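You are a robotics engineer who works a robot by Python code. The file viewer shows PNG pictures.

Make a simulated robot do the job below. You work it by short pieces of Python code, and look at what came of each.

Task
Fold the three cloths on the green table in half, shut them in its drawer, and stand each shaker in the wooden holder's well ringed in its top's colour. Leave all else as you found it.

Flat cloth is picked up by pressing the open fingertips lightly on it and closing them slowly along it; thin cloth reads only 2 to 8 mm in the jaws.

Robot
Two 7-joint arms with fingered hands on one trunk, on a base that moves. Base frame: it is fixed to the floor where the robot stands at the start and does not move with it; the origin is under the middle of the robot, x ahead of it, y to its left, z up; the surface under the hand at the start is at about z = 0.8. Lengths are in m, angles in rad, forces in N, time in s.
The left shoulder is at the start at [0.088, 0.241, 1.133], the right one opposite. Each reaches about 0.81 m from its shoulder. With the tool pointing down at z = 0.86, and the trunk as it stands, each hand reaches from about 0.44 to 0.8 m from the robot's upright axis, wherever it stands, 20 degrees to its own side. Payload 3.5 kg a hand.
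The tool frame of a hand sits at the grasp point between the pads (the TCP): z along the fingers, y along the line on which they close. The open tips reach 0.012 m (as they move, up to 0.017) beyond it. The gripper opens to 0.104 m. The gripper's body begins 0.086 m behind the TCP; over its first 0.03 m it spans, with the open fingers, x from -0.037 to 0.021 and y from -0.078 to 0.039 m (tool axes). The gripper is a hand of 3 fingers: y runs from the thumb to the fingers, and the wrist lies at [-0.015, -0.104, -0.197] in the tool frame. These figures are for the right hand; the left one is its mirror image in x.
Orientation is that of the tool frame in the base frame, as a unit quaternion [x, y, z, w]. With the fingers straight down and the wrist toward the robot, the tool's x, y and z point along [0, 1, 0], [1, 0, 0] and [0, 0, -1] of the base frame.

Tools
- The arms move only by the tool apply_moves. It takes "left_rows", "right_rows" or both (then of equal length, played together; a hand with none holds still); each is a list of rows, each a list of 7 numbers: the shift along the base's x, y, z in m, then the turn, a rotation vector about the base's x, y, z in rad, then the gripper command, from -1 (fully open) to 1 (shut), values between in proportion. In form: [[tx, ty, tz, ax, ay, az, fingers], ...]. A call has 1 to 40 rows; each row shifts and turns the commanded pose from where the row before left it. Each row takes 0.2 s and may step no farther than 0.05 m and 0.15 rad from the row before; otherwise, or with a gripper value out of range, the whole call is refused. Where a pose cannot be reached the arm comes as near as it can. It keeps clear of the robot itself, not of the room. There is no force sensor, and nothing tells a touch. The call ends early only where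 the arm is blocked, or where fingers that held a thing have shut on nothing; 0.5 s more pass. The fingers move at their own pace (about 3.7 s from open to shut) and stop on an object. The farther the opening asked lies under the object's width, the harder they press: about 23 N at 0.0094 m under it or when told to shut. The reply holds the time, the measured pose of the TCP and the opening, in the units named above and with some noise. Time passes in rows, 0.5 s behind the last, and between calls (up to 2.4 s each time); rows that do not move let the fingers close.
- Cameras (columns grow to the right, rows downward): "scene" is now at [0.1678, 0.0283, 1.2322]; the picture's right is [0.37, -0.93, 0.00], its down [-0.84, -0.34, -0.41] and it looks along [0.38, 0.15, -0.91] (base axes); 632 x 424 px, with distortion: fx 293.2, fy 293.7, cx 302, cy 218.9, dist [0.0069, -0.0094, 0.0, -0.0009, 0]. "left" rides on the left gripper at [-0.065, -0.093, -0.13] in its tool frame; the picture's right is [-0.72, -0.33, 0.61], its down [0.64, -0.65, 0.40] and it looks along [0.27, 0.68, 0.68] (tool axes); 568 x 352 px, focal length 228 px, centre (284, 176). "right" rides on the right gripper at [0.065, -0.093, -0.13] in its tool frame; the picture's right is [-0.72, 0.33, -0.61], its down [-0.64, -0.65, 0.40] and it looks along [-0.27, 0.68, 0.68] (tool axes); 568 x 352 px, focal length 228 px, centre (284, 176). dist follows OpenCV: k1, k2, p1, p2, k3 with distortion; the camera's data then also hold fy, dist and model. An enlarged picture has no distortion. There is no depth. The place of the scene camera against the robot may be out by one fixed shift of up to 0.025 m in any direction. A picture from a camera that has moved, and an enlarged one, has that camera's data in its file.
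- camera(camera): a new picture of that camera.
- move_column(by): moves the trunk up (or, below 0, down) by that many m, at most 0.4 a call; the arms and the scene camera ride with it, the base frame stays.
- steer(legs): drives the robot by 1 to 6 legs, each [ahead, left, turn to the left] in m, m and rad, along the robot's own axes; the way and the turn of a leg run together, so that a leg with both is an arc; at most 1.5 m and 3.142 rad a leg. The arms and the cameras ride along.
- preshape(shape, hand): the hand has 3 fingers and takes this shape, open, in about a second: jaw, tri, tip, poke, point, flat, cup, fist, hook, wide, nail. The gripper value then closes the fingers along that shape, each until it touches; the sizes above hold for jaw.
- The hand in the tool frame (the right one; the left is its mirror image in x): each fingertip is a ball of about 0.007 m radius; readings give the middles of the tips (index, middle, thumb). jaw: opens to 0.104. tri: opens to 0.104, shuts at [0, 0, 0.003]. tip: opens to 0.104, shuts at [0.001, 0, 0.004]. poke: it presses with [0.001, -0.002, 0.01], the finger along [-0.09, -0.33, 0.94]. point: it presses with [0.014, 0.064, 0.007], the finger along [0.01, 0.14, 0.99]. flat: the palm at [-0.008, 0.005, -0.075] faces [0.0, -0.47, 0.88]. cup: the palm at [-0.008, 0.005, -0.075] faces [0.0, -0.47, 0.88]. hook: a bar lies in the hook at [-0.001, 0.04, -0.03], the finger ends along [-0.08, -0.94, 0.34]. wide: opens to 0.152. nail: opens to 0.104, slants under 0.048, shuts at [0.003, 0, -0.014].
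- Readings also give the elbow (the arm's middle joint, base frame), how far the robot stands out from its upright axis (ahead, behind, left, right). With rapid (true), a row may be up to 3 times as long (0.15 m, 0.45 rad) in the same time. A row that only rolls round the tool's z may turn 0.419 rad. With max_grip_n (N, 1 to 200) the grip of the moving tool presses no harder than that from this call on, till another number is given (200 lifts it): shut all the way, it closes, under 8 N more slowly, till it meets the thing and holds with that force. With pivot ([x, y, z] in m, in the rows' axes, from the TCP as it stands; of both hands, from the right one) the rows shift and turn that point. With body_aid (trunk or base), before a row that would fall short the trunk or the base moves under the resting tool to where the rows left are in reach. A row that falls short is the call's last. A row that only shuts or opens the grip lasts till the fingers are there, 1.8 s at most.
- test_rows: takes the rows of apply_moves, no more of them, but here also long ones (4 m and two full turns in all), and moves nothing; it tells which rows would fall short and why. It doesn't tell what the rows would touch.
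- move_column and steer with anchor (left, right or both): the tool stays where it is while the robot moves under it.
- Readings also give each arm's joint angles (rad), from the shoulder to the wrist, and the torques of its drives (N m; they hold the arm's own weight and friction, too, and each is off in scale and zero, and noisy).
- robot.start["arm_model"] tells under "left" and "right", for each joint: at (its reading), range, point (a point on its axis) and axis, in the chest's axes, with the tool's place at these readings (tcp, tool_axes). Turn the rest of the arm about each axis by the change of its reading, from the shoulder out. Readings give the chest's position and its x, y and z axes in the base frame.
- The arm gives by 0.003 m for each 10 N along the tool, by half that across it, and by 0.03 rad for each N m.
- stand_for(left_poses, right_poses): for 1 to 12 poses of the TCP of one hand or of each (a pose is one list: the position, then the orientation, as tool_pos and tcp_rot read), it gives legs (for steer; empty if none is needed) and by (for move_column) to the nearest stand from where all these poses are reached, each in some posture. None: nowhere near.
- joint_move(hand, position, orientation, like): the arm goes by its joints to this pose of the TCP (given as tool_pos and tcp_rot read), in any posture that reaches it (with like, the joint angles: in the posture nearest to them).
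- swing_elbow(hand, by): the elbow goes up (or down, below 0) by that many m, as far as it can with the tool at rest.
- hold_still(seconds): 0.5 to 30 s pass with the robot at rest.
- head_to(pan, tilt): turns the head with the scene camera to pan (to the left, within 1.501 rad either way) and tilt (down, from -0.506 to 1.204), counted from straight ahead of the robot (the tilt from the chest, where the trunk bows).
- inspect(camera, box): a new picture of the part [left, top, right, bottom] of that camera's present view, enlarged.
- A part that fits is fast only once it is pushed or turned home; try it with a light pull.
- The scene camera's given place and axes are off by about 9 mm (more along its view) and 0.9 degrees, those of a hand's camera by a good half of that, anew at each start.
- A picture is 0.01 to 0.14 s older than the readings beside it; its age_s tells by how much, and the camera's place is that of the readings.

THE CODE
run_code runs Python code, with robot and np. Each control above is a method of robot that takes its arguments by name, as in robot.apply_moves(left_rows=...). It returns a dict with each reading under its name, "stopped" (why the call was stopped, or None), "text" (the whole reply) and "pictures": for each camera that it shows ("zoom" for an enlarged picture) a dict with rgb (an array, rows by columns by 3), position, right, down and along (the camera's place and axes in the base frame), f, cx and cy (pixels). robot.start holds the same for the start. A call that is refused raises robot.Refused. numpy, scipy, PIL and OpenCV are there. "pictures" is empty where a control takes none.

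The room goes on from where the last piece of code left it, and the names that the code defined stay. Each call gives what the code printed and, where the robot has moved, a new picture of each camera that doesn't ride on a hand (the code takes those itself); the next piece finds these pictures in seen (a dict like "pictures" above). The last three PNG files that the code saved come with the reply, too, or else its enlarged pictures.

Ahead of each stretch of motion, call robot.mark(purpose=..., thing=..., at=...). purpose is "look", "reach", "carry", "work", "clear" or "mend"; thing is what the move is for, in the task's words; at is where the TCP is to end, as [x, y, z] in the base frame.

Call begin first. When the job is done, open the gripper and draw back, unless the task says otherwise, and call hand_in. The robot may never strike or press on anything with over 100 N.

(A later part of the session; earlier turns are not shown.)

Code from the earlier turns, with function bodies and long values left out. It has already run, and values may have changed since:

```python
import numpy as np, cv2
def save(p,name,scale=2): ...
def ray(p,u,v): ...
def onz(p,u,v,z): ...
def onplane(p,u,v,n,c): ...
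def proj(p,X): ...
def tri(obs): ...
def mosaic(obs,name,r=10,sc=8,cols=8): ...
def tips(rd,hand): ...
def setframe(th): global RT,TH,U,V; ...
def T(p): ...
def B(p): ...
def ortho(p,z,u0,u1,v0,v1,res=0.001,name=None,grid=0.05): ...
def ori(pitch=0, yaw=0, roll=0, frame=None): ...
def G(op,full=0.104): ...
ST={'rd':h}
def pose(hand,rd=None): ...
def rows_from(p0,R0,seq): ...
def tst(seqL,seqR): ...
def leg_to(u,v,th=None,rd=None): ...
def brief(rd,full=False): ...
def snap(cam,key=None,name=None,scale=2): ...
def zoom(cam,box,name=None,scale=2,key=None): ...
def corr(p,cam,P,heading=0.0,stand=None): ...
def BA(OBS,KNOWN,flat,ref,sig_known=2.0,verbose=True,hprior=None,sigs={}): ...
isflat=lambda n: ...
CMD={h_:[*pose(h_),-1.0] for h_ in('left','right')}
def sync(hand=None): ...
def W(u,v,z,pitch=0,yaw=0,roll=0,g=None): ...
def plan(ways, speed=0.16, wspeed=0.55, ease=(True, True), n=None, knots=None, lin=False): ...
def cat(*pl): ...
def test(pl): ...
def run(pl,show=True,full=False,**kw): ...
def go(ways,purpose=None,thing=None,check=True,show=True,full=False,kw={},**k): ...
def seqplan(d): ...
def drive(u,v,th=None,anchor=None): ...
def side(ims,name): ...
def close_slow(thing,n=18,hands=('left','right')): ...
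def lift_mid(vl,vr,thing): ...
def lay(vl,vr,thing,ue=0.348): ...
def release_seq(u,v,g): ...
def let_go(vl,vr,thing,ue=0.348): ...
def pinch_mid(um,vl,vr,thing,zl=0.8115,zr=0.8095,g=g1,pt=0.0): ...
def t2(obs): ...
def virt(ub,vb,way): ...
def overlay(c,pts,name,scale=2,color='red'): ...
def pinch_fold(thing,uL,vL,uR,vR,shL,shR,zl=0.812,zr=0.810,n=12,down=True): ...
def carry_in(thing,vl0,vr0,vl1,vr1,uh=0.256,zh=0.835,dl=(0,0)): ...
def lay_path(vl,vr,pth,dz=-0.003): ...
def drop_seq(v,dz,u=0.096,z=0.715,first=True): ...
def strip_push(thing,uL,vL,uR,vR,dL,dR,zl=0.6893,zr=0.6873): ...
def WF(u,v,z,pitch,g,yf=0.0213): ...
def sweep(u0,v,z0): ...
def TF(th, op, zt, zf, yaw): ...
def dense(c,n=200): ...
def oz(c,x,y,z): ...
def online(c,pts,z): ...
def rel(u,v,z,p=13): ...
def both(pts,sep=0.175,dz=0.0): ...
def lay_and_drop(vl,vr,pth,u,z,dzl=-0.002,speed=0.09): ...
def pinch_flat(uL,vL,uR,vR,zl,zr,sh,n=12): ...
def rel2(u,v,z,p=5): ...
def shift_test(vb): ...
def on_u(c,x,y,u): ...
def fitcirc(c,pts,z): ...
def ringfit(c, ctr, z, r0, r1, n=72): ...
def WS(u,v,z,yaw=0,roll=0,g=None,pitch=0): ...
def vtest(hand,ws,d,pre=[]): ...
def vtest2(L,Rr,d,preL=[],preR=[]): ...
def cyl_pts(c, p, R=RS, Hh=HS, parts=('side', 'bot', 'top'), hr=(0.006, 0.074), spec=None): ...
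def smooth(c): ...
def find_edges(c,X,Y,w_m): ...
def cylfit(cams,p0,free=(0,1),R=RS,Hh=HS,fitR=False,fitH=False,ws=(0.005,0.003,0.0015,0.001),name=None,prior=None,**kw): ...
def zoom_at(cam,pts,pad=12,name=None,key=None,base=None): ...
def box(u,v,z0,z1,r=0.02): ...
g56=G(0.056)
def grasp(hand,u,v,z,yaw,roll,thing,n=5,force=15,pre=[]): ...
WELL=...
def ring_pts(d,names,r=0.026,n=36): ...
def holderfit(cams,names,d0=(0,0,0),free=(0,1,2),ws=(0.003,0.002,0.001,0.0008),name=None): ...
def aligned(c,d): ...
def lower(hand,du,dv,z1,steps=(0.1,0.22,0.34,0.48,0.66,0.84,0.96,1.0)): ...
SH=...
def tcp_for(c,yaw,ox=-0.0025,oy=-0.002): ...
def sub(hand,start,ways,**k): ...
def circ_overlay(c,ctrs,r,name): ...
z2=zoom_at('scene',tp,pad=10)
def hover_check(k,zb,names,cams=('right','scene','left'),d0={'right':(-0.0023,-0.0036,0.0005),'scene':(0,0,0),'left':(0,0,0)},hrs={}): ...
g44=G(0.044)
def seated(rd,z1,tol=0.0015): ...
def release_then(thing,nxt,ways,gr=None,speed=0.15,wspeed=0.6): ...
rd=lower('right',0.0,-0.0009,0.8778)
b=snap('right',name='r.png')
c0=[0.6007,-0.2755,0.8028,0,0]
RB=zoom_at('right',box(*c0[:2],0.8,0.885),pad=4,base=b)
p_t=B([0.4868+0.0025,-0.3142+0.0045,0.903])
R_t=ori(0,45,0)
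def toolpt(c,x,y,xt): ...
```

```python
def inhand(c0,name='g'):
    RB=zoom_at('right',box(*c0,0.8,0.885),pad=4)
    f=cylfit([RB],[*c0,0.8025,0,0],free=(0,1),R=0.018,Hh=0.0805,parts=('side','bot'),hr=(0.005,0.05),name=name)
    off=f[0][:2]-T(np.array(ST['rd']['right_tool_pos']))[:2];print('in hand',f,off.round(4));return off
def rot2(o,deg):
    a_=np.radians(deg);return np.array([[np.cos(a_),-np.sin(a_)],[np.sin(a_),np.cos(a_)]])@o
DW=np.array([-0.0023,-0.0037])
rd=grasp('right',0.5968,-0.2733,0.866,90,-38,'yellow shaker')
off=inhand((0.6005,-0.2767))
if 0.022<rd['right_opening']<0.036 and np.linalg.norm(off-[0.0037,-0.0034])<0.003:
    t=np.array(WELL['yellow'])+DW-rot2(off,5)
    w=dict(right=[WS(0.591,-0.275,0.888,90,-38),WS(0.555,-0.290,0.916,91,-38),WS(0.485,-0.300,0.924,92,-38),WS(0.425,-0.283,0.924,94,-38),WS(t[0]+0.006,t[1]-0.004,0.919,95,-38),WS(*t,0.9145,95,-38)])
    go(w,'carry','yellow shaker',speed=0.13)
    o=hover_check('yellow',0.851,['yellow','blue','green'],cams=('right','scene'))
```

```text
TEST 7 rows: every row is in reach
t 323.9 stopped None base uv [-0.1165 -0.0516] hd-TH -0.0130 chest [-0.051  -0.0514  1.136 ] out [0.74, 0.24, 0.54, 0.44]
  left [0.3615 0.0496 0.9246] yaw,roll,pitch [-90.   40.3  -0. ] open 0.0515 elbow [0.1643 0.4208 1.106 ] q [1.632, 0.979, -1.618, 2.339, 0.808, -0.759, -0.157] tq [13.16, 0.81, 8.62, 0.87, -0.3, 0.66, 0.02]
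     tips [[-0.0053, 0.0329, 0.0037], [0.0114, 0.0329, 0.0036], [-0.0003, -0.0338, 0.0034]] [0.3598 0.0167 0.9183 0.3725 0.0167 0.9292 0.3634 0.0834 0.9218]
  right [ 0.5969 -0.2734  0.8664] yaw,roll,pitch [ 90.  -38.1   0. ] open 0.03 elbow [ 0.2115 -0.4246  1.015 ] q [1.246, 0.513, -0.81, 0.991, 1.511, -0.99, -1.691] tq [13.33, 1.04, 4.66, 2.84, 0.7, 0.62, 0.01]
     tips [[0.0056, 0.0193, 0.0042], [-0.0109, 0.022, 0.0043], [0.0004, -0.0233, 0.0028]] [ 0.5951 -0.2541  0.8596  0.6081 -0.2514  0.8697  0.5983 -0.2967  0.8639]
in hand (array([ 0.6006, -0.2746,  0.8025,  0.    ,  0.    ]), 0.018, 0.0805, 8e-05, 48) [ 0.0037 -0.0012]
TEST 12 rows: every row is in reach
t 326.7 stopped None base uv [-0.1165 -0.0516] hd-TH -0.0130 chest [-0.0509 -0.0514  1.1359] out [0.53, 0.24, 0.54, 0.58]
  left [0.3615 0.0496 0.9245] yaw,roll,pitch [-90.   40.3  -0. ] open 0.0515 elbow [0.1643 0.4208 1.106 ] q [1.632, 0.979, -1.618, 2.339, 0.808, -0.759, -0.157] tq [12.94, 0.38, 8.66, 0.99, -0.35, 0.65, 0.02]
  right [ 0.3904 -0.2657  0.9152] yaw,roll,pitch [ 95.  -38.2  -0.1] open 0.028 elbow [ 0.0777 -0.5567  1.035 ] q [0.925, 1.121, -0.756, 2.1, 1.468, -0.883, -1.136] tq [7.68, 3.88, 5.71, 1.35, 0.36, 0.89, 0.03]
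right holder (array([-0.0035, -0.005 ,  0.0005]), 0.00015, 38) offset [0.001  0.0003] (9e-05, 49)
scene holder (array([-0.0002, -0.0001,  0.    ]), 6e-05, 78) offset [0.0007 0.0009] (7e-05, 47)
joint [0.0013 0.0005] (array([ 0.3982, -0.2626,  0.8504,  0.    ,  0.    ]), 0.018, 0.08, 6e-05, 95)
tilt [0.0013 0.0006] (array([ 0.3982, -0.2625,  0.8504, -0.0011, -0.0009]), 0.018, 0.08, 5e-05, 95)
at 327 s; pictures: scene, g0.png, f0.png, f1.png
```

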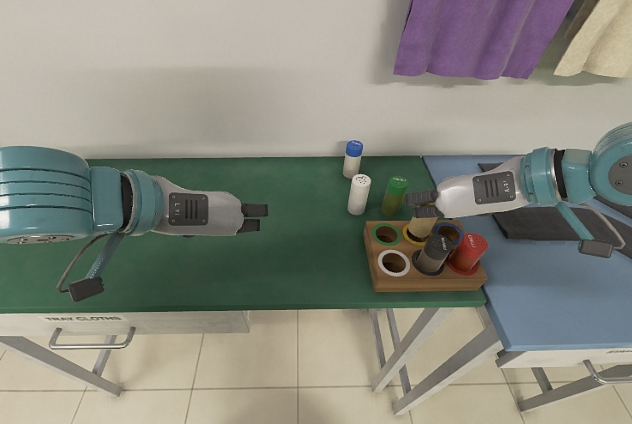

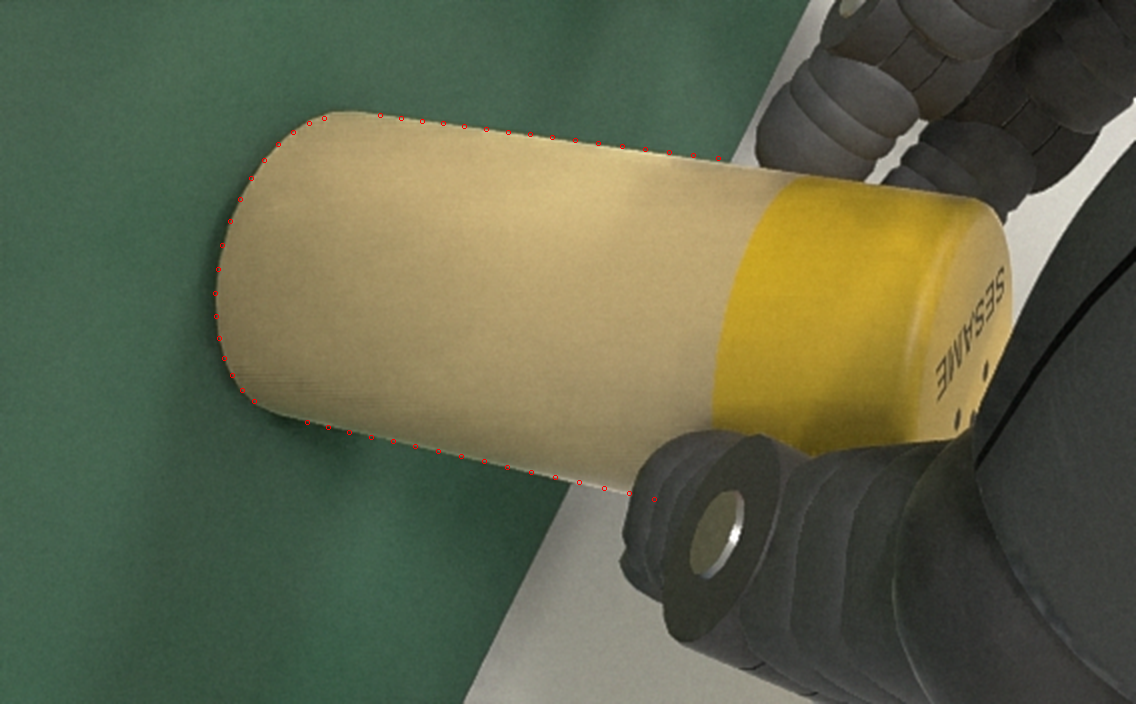

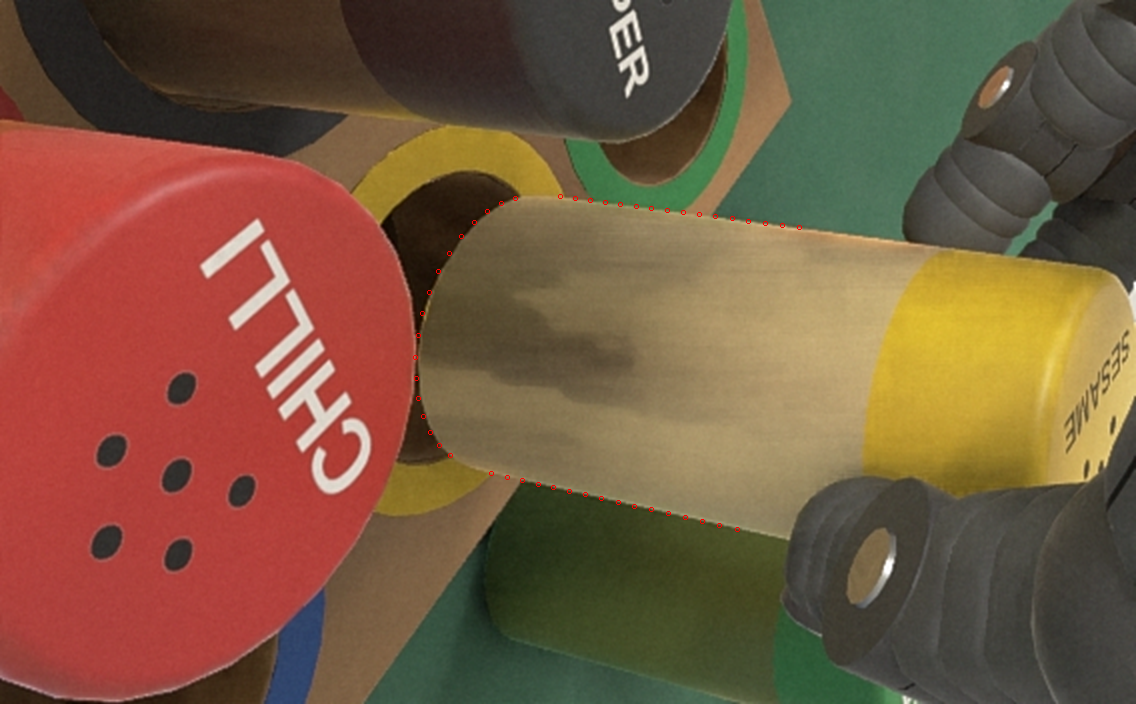

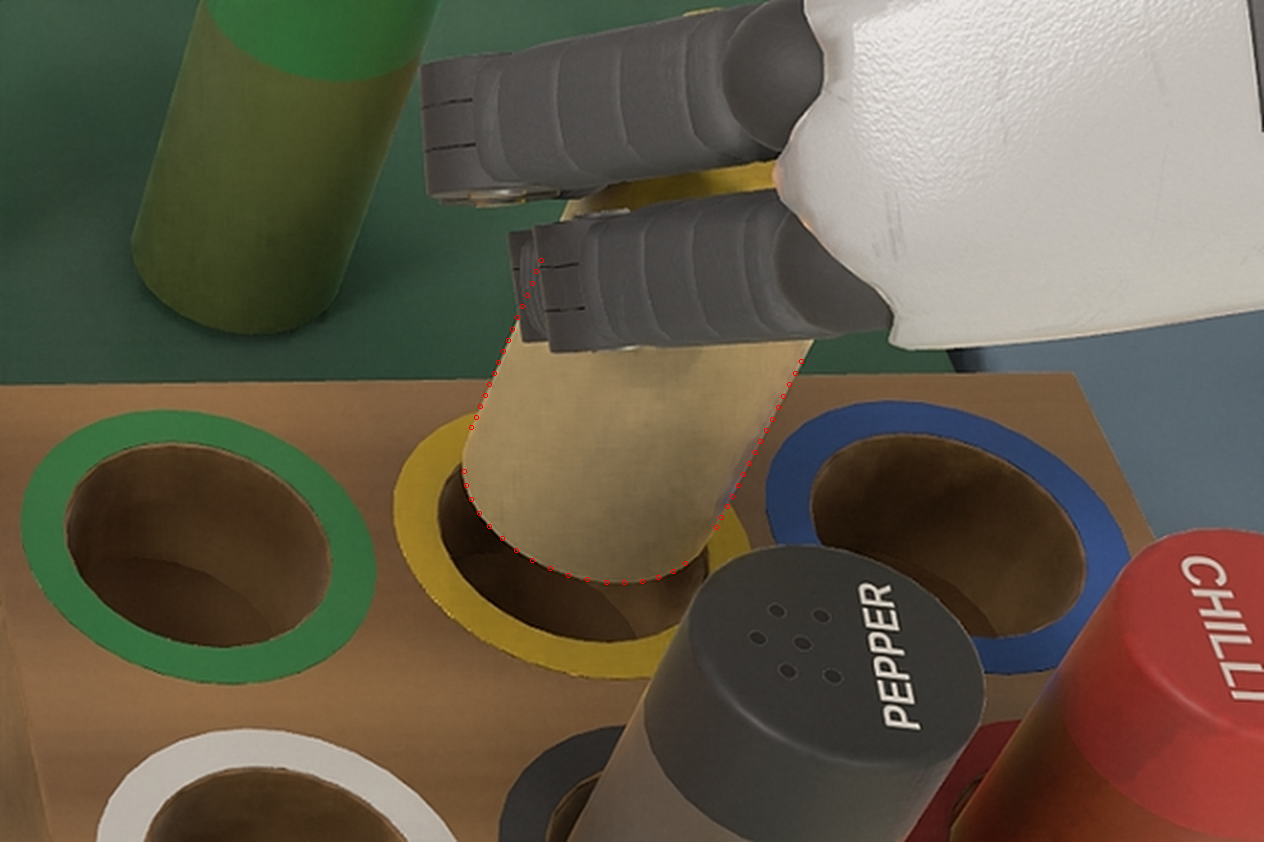

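```python
def locate(k):
    c0=[*(np.array(SH[k])+DW),0.8025,0,0]
    RB=zoom_at('right',box(*c0[:2],0.8,0.885),pad=4)
    f1=cylfit([RB],c0,free=(0,1),R=0.018,Hh=0.0805,name='loc');f2=cylfit([RB],c0,free=(0,1,2),R=0.018,Hh=0.0805);print(k,f1,f2)
    return (f1[0][:2]+f2[0][:2])/2
rd=lower('right',-0.0010,-0.0006,0.8773)
RB=zoom_at('scene',box(*WELL['yellow'],0.84,0.89,0.028),pad=3,name='in.png')
if seated(rd,0.8773,0.0025):
    tg=tcp_for(np.array(SH['green'])+DW,30,-0.0021,-0.0025)
    release_then('yellow shaker','green shaker',[WS(0.405,-0.263,0.932,82,-30,G(0.048)),WS(0.455,-0.25,0.932,48,-10,g56),WS(tg[0]-0.002,tg[1],0.916,32,-1,g56),WS(*tg,0.903,30,0,g56)],wspeed=0.65)
    cg=locate('green')
```

```text
t 329.1 stopped None base uv [-0.1164 -0.0516] hd-TH -0.0130 chest [-0.0511 -0.0514  1.136 ] out [0.53, 0.24, 0.54, 0.58]
  left [0.3614 0.0495 0.9246] yaw,roll,pitch [-90.   40.3  -0. ] open 0.0515 elbow [0.1643 0.4208 1.106 ] q [1.632, 0.979, -1.618, 2.339, 0.808, -0.759, -0.157] tq [12.86, 0.85, 8.44, 0.78, -0.33, 0.69, 0.01]
     tips [[-0.0053, 0.0329, 0.0037], [0.0114, 0.0329, 0.0036], [-0.0003, -0.0338, 0.0034]] [0.3597 0.0166 0.9183 0.3724 0.0166 0.9292 0.3633 0.0833 0.9218]
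  right [ 0.3893 -0.2668  0.8779] yaw,roll,pitch [ 94.8 -38.2   0. ] open 0.0274 elbow [ 0.0707 -0.5551  1.024 ] q [0.841, 1.112, -0.784, 2.068, 1.429, -0.801, -1.192] tq [6.02, 4.21, 4.86, 1.98, 0.21, 0.43, 0.16]
     tips [[0.0058, 0.0187, 0.0037], [-0.0121, 0.0209, 0.0038], [-0.0009, -0.0238, 0.0032]] [ 0.3854 -0.2483  0.8714  0.3993 -0.2449  0.8824  0.394  -0.2902  0.8759]
lag 0.0006 open 0.0274
TEST 17 rows: every row is in reach
t 333.9 stopped None base uv [-0.1165 -0.0516] hd-TH -0.0130 chest [-0.0509 -0.0515  1.1359] out [0.68, 0.24, 0.54, 0.48]
  left [0.3614 0.0494 0.9246] yaw,roll,pitch [-90.   40.3  -0. ] open 0.0515 elbow [0.1643 0.4208 1.106 ] q [1.634, 0.979, -1.616, 2.339, 0.808, -0.759, -0.157] tq [13.19, 0.98, 8.66, 0.74, -0.3, 0.7, 0.02]
  right [ 0.4876 -0.2417  0.9023] yaw,roll,pitch [30.2  0.  -0. ] open 0.0549 elbow [ 0.1873 -0.4594  1.01  ] q [1.187, 0.642, -0.812, 1.627, 0.995, -1.307, 0.173] tq [11.8, 1.83, 5.45, 2.61, -0.15, 0.74, 0.01]
green (array([ 0.4879, -0.2444,  0.8025,  0.    ,  0.    ]), 0.018, 0.0805, 9e-05, 61) (array([ 0.4878, -0.2444,  0.8026,  0.    ,  0.    ]), 0.018, 0.0805, 9e-05, 61)
at 334 s; pictures: scene, in.png, loc0.png
```

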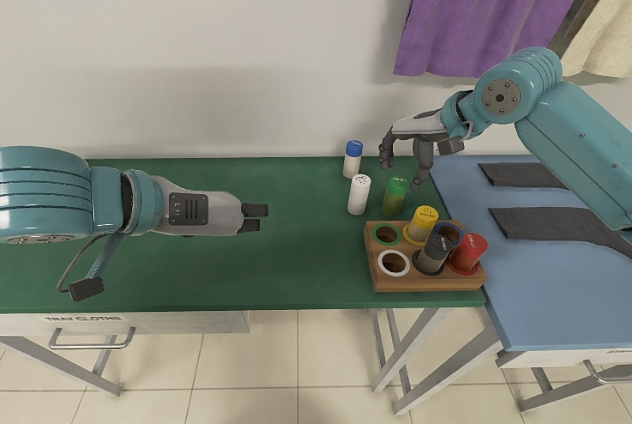

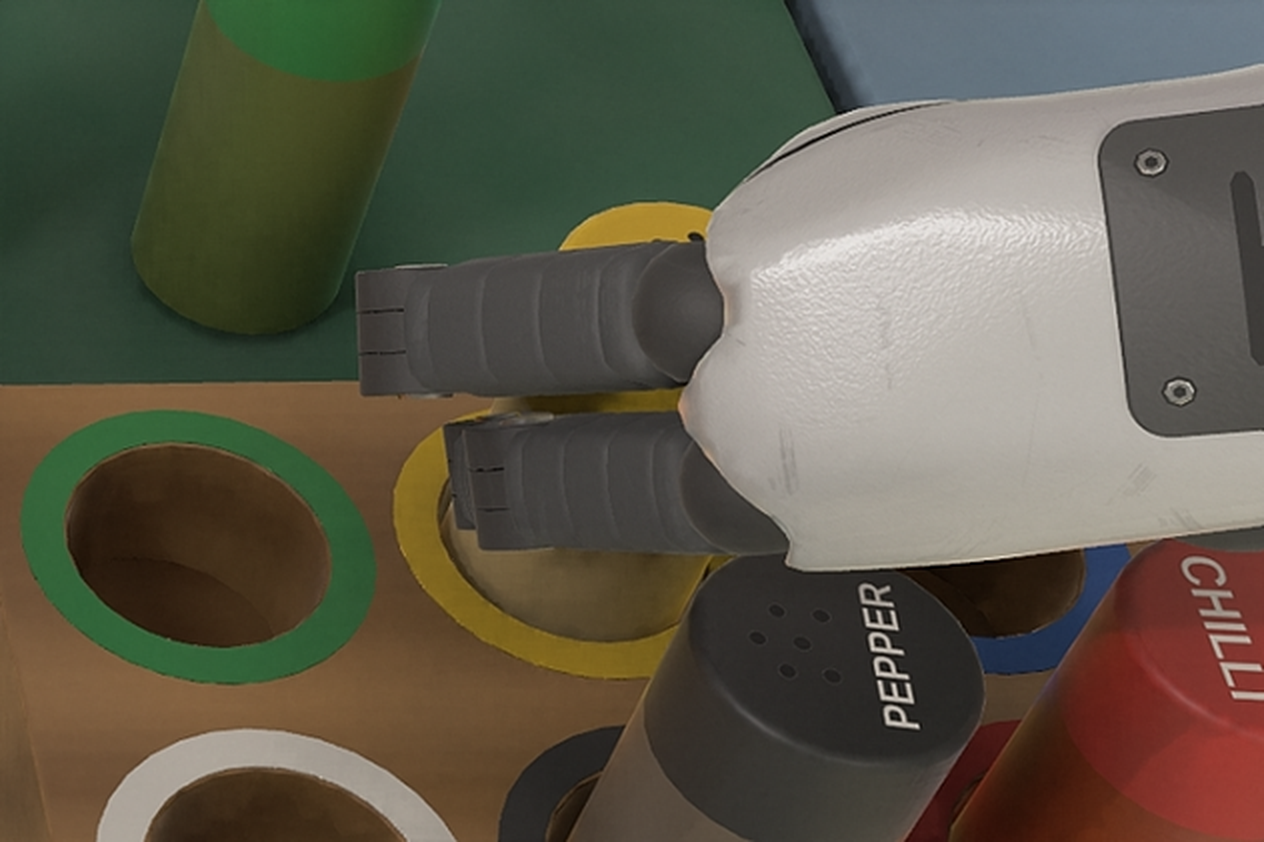

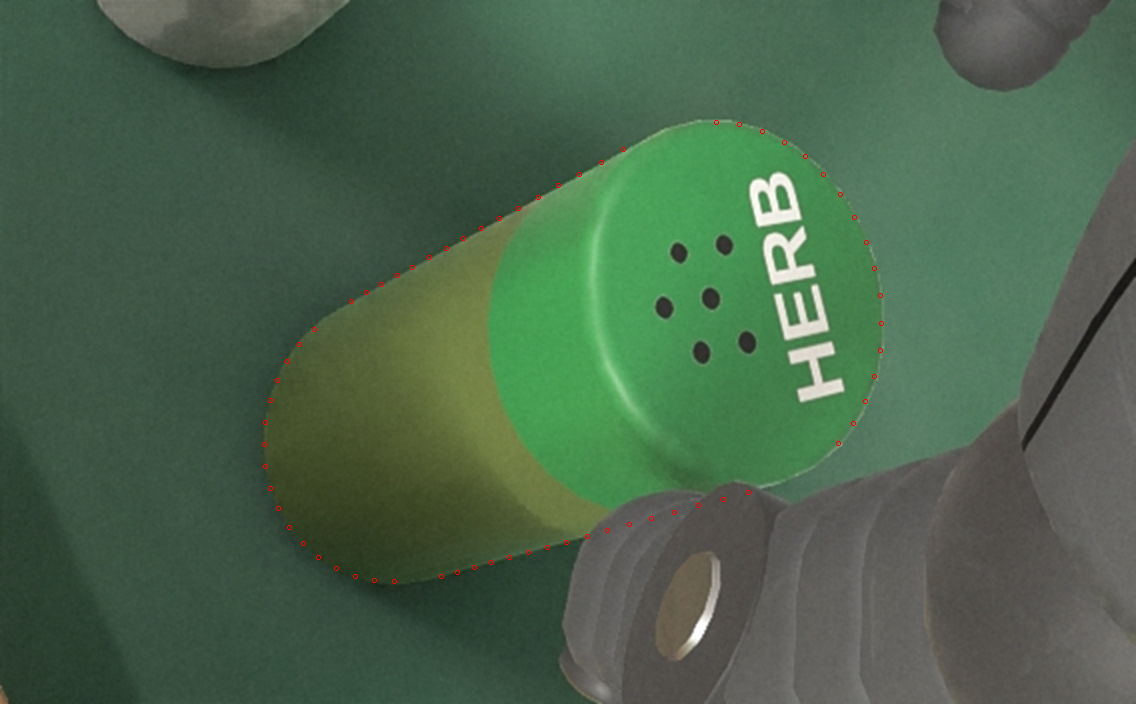

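```python
ZG=0.869
tg=tcp_for(cg,30,-0.0021,-0.0025)
rd=grasp('right',*tg,ZG,30,0,'green shaker')
off=inhand(tuple(cg))
if 0.022<rd['right_opening']<0.036 and np.linalg.norm(off-(cg-tg))<0.003:
    t=np.array(WELL['green'])+DW-rot2(off,-15)
    w=dict(right=[WS(tg[0]-0.002,tg[1]+0.001,0.894,29),WS(0.468,-0.229,0.922,25),WS(0.43,-0.213,0.926,19),WS(t[0]+0.007,t[1],0.921,16),WS(*t,ZG+0.0485,15)])
    go(w,'carry','green shaker',speed=0.12)
    o=hover_check('green',0.851,['green','yellow','white'],cams=('right','scene'))
```

```text
TEST 7 rows: every row is in reach
t 336.7 stopped None base uv [-0.1165 -0.0516] hd-TH -0.0130 chest [-0.0509 -0.0514  1.1359] out [0.67, 0.24, 0.54, 0.48]
  left [0.3615 0.0495 0.9246] yaw,roll,pitch [-90.   40.3  -0. ] open 0.0515 elbow [0.1643 0.4208 1.106 ] q [1.634, 0.979, -1.616, 2.339, 0.808, -0.759, -0.157] tq [13.25, 0.75, 8.67, 0.95, -0.33, 0.65, 0.03]
     tips [[-0.0053, 0.0329, 0.0037], [0.0114, 0.0329, 0.0036], [-0.0003, -0.0338, 0.0034]] [0.3599 0.0166 0.9183 0.3725 0.0166 0.9292 0.3634 0.0833 0.9218]
  right [ 0.4887 -0.2421  0.8687] yaw,roll,pitch [30.3 -0.2 -0. ] open 0.0286 elbow [ 0.1803 -0.4578  0.996 ] q [1.126, 0.639, -0.826, 1.602, 0.96, -1.236, 0.154] tq [11.78, 1.73, 5.52, 2.54, -0.04, 0.77, 0.08]
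     tips [[0.0056, 0.0201, 0.0042], [-0.0106, 0.0205, 0.0045], [-0.0008, -0.0231, 0.0025]] [ 0.5033 -0.2272  0.8645  0.5118 -0.241   0.8642  0.4692 -0.2545  0.8662]
in hand (array([ 0.488 , -0.2447,  0.8025,  0.    ,  0.    ]), 0.018, 0.0805, 8e-05, 43) [-0.0007 -0.0026]
TEST 8 rows: every row is in reach
t 338.7 stopped None base uv [-0.1165 -0.0516] hd-TH -0.0130 chest [-0.0506 -0.0514  1.1353] out [0.58, 0.24, 0.54, 0.49]
  left [0.3616 0.0495 0.9246] yaw,roll,pitch [-90.   40.3  -0. ] open 0.0515 elbow [0.1643 0.4208 1.106 ] q [1.635, 0.981, -1.616, 2.34, 0.81, -0.761, -0.157] tq [13.12, 0.47, 8.52, 0.95, -0.35, 0.63, 0.03]
  right [ 0.3953 -0.2094  0.9171] yaw,roll,pitch [15.  0. -0.] open 0.0283 elbow [ 0.1704 -0.4712  0.998 ] q [1.114, 0.695, -0.845, 2.115, 0.773, -1.588, 0.77] tq [9.91, 1.17, 5.25, 2.04, -0.47, 0.48, 0.1]
right holder (array([-0.0018, -0.003 ,  0.0005]), 9e-05, 49) offset [-0.0018 -0.0014] (8e-05, 43)
scene holder (array([-0.0001, -0.    ,  0.    ]), 8e-05, 61) offset [-0.0016 -0.0013] (6e-05, 48)
joint [-0.0016 -0.0014] (array([ 0.3951, -0.2086,  0.8509,  0.    ,  0.    ]), 0.018, 0.08, 8e-05, 90)
tilt [-0.0019 -0.0013] (array([ 0.3948, -0.2085,  0.8505,  0.0506, -0.0177]), 0.018, 0.08, 5e-05, 91)
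at 339 s; pictures: scene, g0.png, f0.png, f1.png
```

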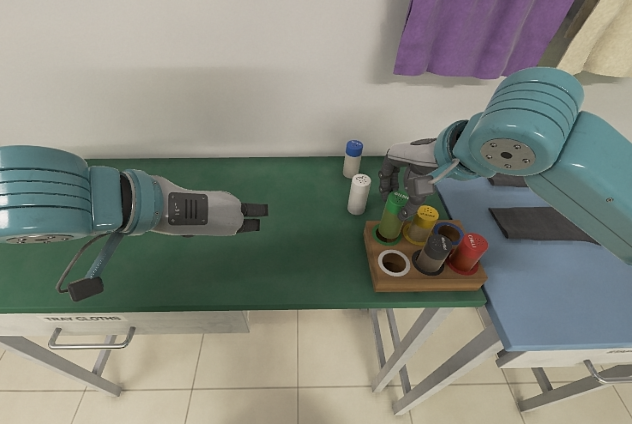

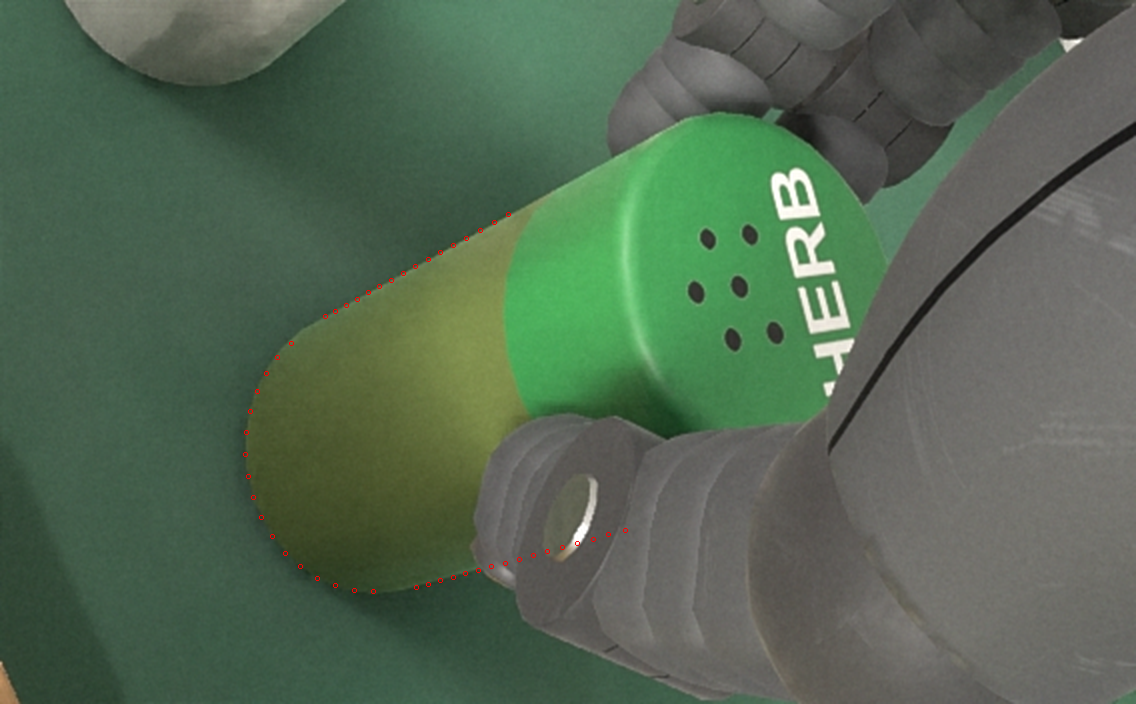

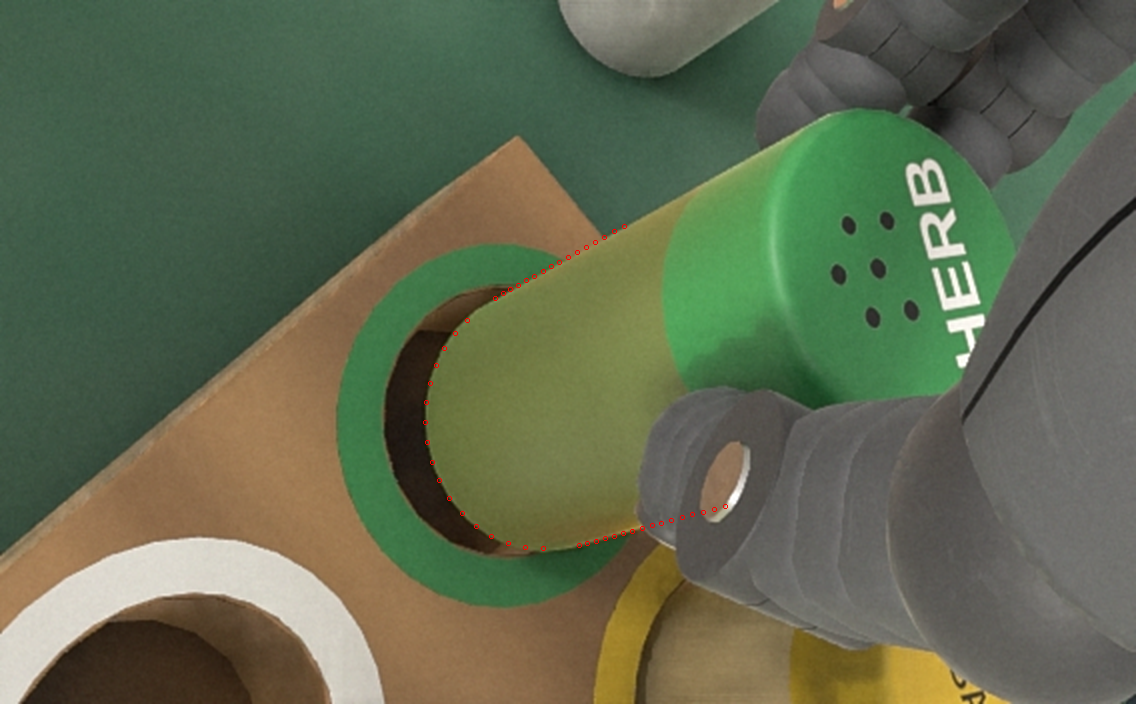

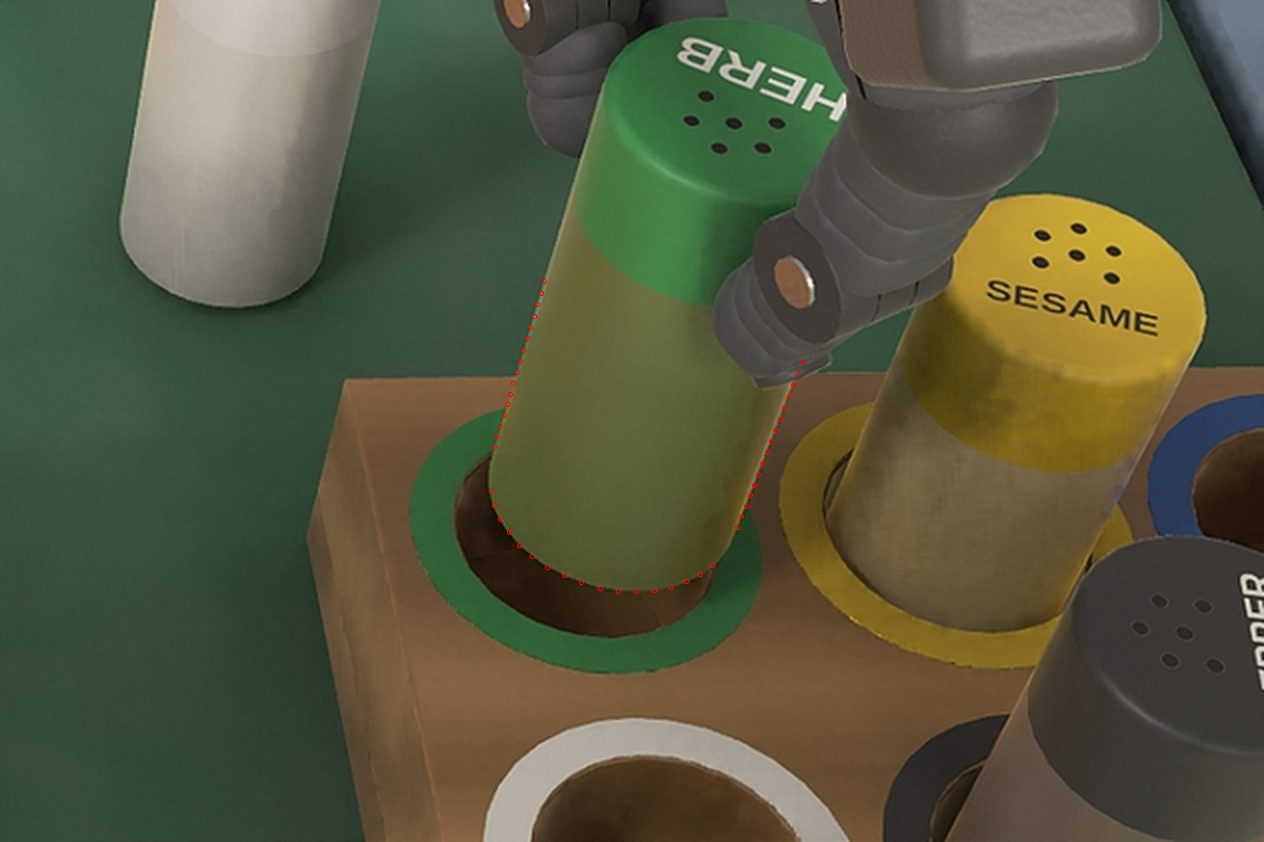

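```python
rd=lower('right',0.0015,0.0013,ZG+0.0110)
RB=zoom_at('scene',box(*WELL['green'],0.84,0.89,0.028),pad=3,name='in.png')
if seated(rd,ZG+0.0110,0.0025):
    tg=tcp_for(np.array(SH['white'])+DW+[0.0004,0.0003],28,-0.0021,-0.0022)
    release_then('green shaker','white shaker',[WS(0.415,-0.203,0.928,18,0,G(0.049)),WS(0.47,-0.181,0.924,25,0,g56),WS(tg[0]-0.002,tg[1]-0.001,0.913,28,0,g56),WS(*tg,0.903,28,0,g56)],speed=0.13)
    cg=locate('white')
```

```text
t 340.7 stopped None base uv [-0.1165 -0.0516] hd-TH -0.0130 chest [-0.0509 -0.0514  1.1354] out [0.58, 0.24, 0.54, 0.49]
  left [0.3614 0.0495 0.9247] yaw,roll,pitch [-90.   40.3  -0. ] open 0.0515 elbow [0.1643 0.4208 1.106 ] q [1.635, 0.981, -1.616, 2.34, 0.81, -0.761, -0.157] tq [12.55, 0.81, 8.65, 0.71, -0.32, 0.69, 0.03]
     tips [[-0.0053, 0.0329, 0.0037], [0.0114, 0.0329, 0.0036], [-0.0003, -0.0338, 0.0034]] [0.3597 0.0166 0.9184 0.3724 0.0166 0.9293 0.3633 0.0833 0.9219]
  right [ 0.3971 -0.2076  0.8806] yaw,roll,pitch [15.1  0.  -0. ] open 0.0283 elbow [ 0.1596 -0.471   0.982 ] q [1.037, 0.698, -0.88, 2.091, 0.695, -1.504, 0.763] tq [9.09, 1.65, 4.75, 1.97, -0.36, 0.35, 0.05]
     tips [[0.0056, 0.0201, 0.0042], [-0.0111, 0.02, 0.0039], [-0.0008, -0.0231, 0.0025]] [ 0.415  -0.197   0.8764  0.4193 -0.2131  0.8767  0.375  -0.2144  0.8781]
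lag 0.0006 open 0.0283
TEST 11 rows: every row is in reach
t 344.2 stopped None base uv [-0.1165 -0.0516] hd-TH -0.0130 chest [-0.0508 -0.0514  1.1357] out [0.68, 0.24, 0.54, 0.44]
  left [0.3615 0.0495 0.9246] yaw,roll,pitch [-90.   40.3  -0. ] open 0.0515 elbow [0.1643 0.4208 1.106 ] q [1.634, 0.979, -1.616, 2.34, 0.808, -0.759, -0.157] tq [12.96, 1.16, 8.67, 0.63, -0.32, 0.7, 0.0]
  right [ 0.4945 -0.1716  0.9023] yaw,roll,pitch [27.9  0.2  0.1] open 0.0546 elbow [ 0.2143 -0.4149  1.009 ] q [1.241, 0.48, -0.897, 1.587, 0.867, -1.335, 0.34] tq [12.26, 0.97, 5.25, 2.85, -0.26, 0.69, 0.13]
white (array([ 0.4938, -0.1745,  0.8025,  0.    ,  0.    ]), 0.018, 0.0805, 0.00013, 61) (array([ 0.4933, -0.1744,  0.8036,  0.    ,  0.    ]), 0.018, 0.0805, 7e-05, 61)
at 344 s; pictures: scene, in.png, loc0.png
```

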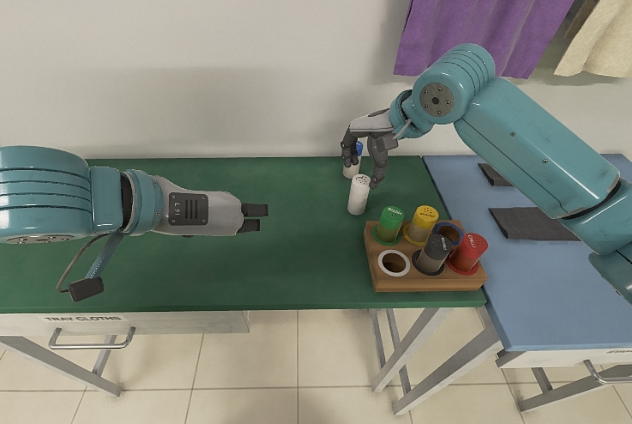

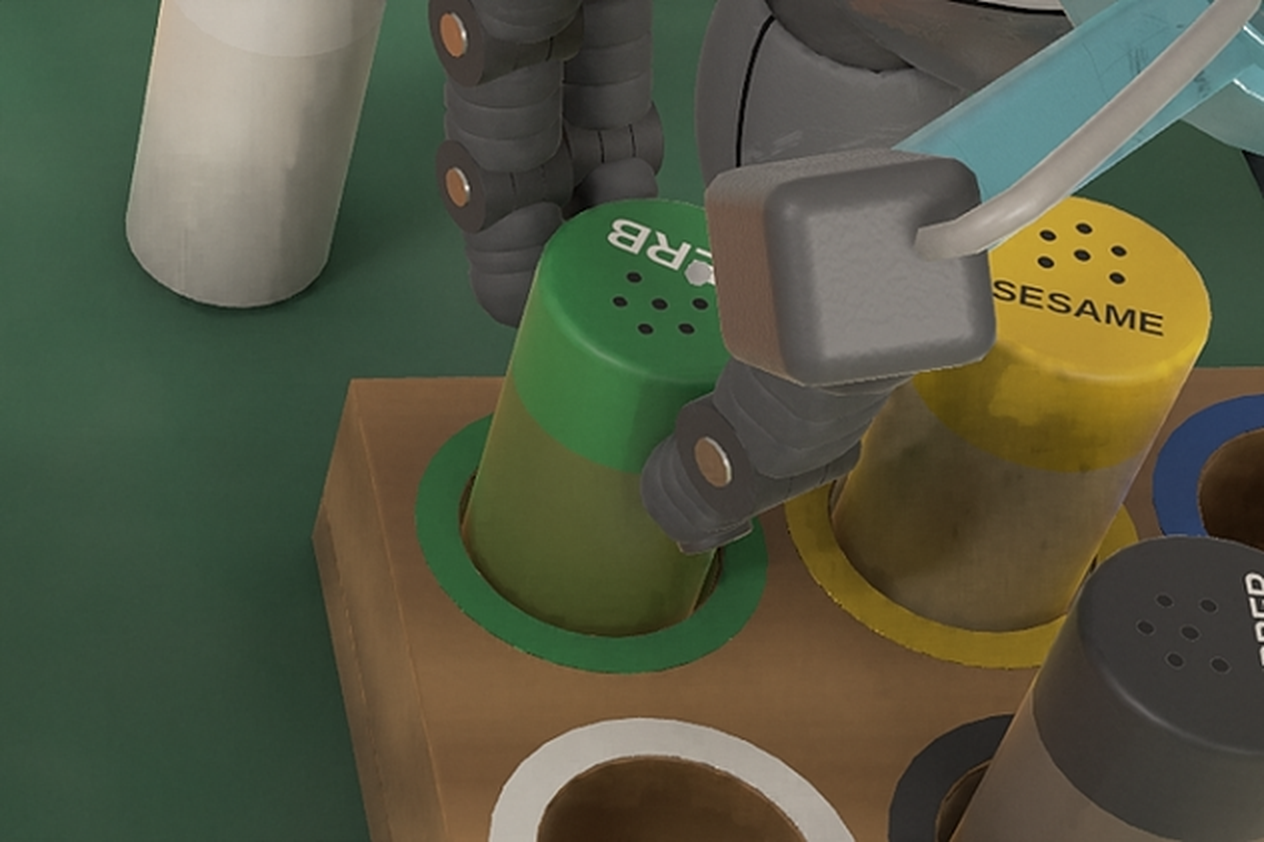

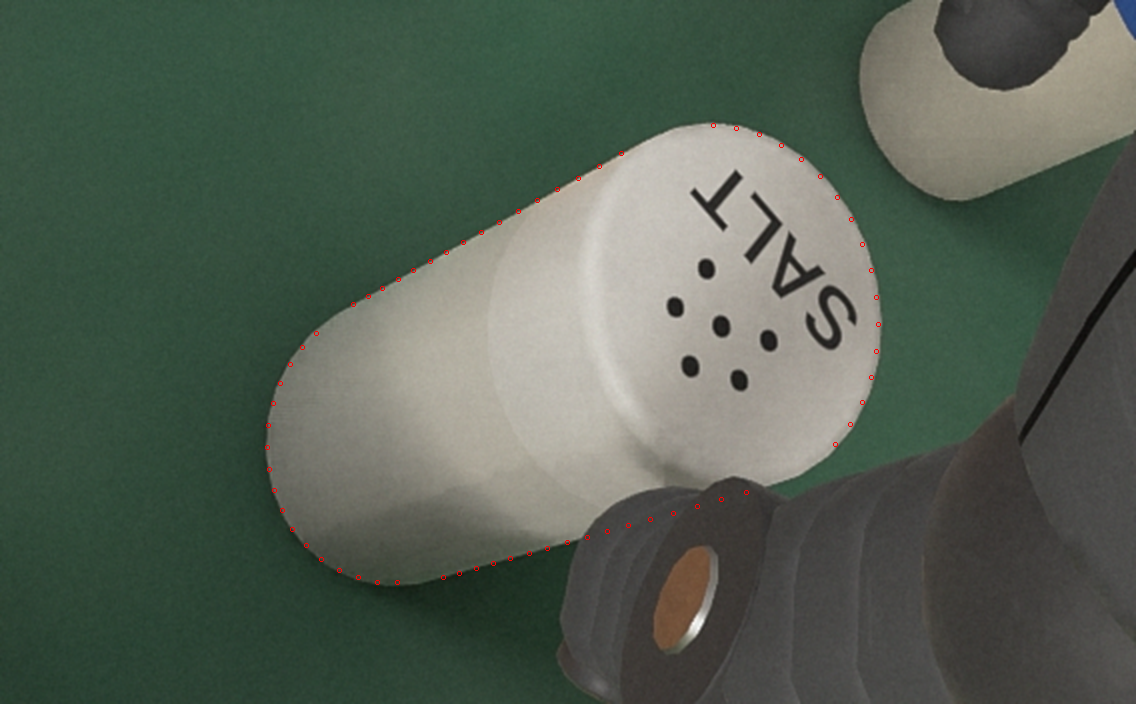

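```python
def finger_model(op):
    s=(0.054-op)/2
    ch=[([(0,-0.036+s,0.004),(0,-0.045+0.8*s,-0.018),(0,-0.0445+0.45*s,-0.052)],[0.0075,0.011,0.0135]),
        ([(0.006,0.0344-s,0.004),(0.0065,0.040-0.85*s,-0.010),(0.008,0.043-0.6*s,-0.035)],[0.007,0.0095,0.0105]),
        ([(-0.011,0.0335-s,0.004),(-0.0115,0.045-0.85*s,-0.010),(-0.012,0.0546-0.6*s,-0.035)],[0.007,0.0095,0.0105])]
    P_=[];r_=[]
    for c,r in ch:
        c=np.array(c)
        for i in range(2):
            for t in np.linspace(0,1,8): P_.append(c[i]*(1-t)+c[i+1]*t);r_.append(r[i]*(1-t)+r[i+1]*t)
    return np.array(P_),np.array(r_)
def clearance(k,yaw,others,op=0.044,z=0.880):
    t=tcp_for(np.array(WELL[k]),yaw,-0.0021,-0.002);P_,r_=finger_model(op)
    X=T(B([*t,z])+ori(0,yaw,0).apply(P_));o={}
    for n_ in others:
        dr=np.maximum(np.linalg.norm(X[:,:2]-WELL[n_],axis=1)-0.0195,0);dz=np.maximum(X[:,2]-0.894,0)
        o[n_]=round(float((np.hypot(dr,dz)-r_).min()),4)
    return o
for y in (30,40,45,50,55,60): print(y,clearance('white',y,['green','black','yellow']),clearance('blue',y,['red','yellow','black']))
```

```text
30 {'green': -0.0073, 'black': 0.0215, 'yellow': 0.0425} {'red': 0.001, 'yellow': 0.0119, 'black': 0.0474}
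40 {'green': -0.0001, 'black': 0.0149, 'yellow': 0.0488} {'red': 0.0071, 'yellow': 0.005, 'black': 0.0539}
45 {'green': 0.0038, 'black': 0.0116, 'yellow': 0.0516} {'red': 0.0103, 'yellow': 0.0017, 'black': 0.055}
50 {'green': 0.0077, 'black': 0.0082, 'yellow': 0.0543} {'red': 0.0137, 'yellow': -0.0016, 'black': 0.0517}
55 {'green': 0.0115, 'black': 0.0049, 'yellow': 0.0571} {'red': 0.0171, 'yellow': -0.0047, 'black': 0.0482}
60 {'green': 0.0153, 'black': 0.0017, 'yellow': 0.0543} {'red': 0.0204, 'yellow': -0.0075, 'black': 0.0448}
at 344 s; pictures: none, as the robot has not moved
```

```python
tg=tcp_for(cg,28,-0.0021,-0.0022)
rd=grasp('right',*tg,ZG,28,0,'white shaker')
off=inhand(tuple(cg))
if 0.022<rd['right_opening']<0.036 and np.linalg.norm(off-(cg-tg))<0.003:
    t=np.array(WELL['white'])+[-0.0022,-0.0034]-rot2(off,22)
    w=dict(right=[WS(tg[0]-0.003,tg[1]+0.001,0.894,29),WS(0.462,-0.160,0.920,33),WS(0.40,-0.147,0.927,40),WS(0.350,-0.165,0.927,46),WS(t[0]+0.001,t[1]+0.011,0.922,49),WS(*t,ZG+0.0485,50)])
    go(w,'carry','white shaker',speed=0.13)
    o=hover_check('white',0.851,['white','green','black'],cams=('right','scene'))
```

```text
TEST 7 rows: every row is in reach
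t 346.9 stopped None base uv [-0.1165 -0.0516] hd-TH -0.0130 chest [-0.0509 -0.0514  1.1357] out [0.68, 0.24, 0.54, 0.44]
  left [0.3615 0.0495 0.9246] yaw,roll,pitch [-90.   40.3  -0. ] open 0.0515 elbow [0.1643 0.4208 1.106 ] q [1.634, 0.981, -1.616, 2.34, 0.808, -0.759, -0.157] tq [13.06, 0.96, 8.46, 1.02, -0.31, 0.65, 0.03]
     tips [[-0.0053, 0.0329, 0.0037], [0.0114, 0.0329, 0.0036], [-0.0003, -0.0338, 0.0034]] [0.3599 0.0166 0.9183 0.3725 0.0166 0.9292 0.3634 0.0833 0.9218]
  right [ 0.4946 -0.1722  0.8692] yaw,roll,pitch [27.8  0.1  0.2] open 0.0288 elbow [ 0.2067 -0.4146  0.994 ] q [1.182, 0.48, -0.913, 1.567, 0.829, -1.269, 0.33] tq [12.36, 0.66, 5.28, 2.74, -0.17, 0.68, 0.06]
     tips [[0.0065, 0.0217, 0.004], [-0.0124, 0.0205, 0.0037], [0.0007, -0.0221, 0.0032]] [ 0.5108 -0.1563  0.8653  0.5185 -0.1736  0.8656  0.4747 -0.1819  0.8659]
in hand (array([ 0.4938, -0.1742,  0.8025,  0.    ,  0.    ]), 0.018, 0.0805, 5e-05, 44) [-0.0008 -0.002 ]
TEST 11 rows: every row is in reach
t 349.6 stopped None base uv [-0.1164 -0.0516] hd-TH -0.0130 chest [-0.0509 -0.0514  1.1359] out [0.51, 0.24, 0.54, 0.53]
  left [0.3615 0.0496 0.9246] yaw,roll,pitch [-90.   40.3  -0. ] open 0.0515 elbow [0.1643 0.4208 1.106 ] q [1.634, 0.981, -1.616, 2.339, 0.808, -0.759, -0.157] tq [13.23, 0.27, 8.46, 1.11, -0.34, 0.58, 0.01]
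  right [ 0.3337 -0.2092  0.9172] yaw,roll,pitch [49.9 -0.1  0.1] open 0.0283 elbow [ 0.1323 -0.5145  1.01  ] q [1.038, 0.881, -0.77, 2.211, 1.185, -1.346, 0.199] tq [8.52, 1.93, 5.57, 1.59, -0.16, 0.8, 0.13]
right holder (array([-0.002 , -0.0033,  0.0005]), 6e-05, 33) offset [-0.0014 -0.0009] (0.0001, 44)
scene holder (array([-0.0001, -0.    ,  0.    ]), 9e-05, 72) offset [-0.0013 -0.0002] (0.00012, 49)
joint [-0.0006 -0.0006] (array([ 0.3361, -0.2079,  0.8496,  0.    ,  0.    ]), 0.018, 0.08, 0.00013, 92)
tilt [-0.001  -0.0007] (array([ 0.3357, -0.208 ,  0.8498,  0.0262,  0.0049]), 0.018, 0.08, 7e-05, 92)
at 350 s; pictures: scene, g0.png, f0.png, f1.png
```

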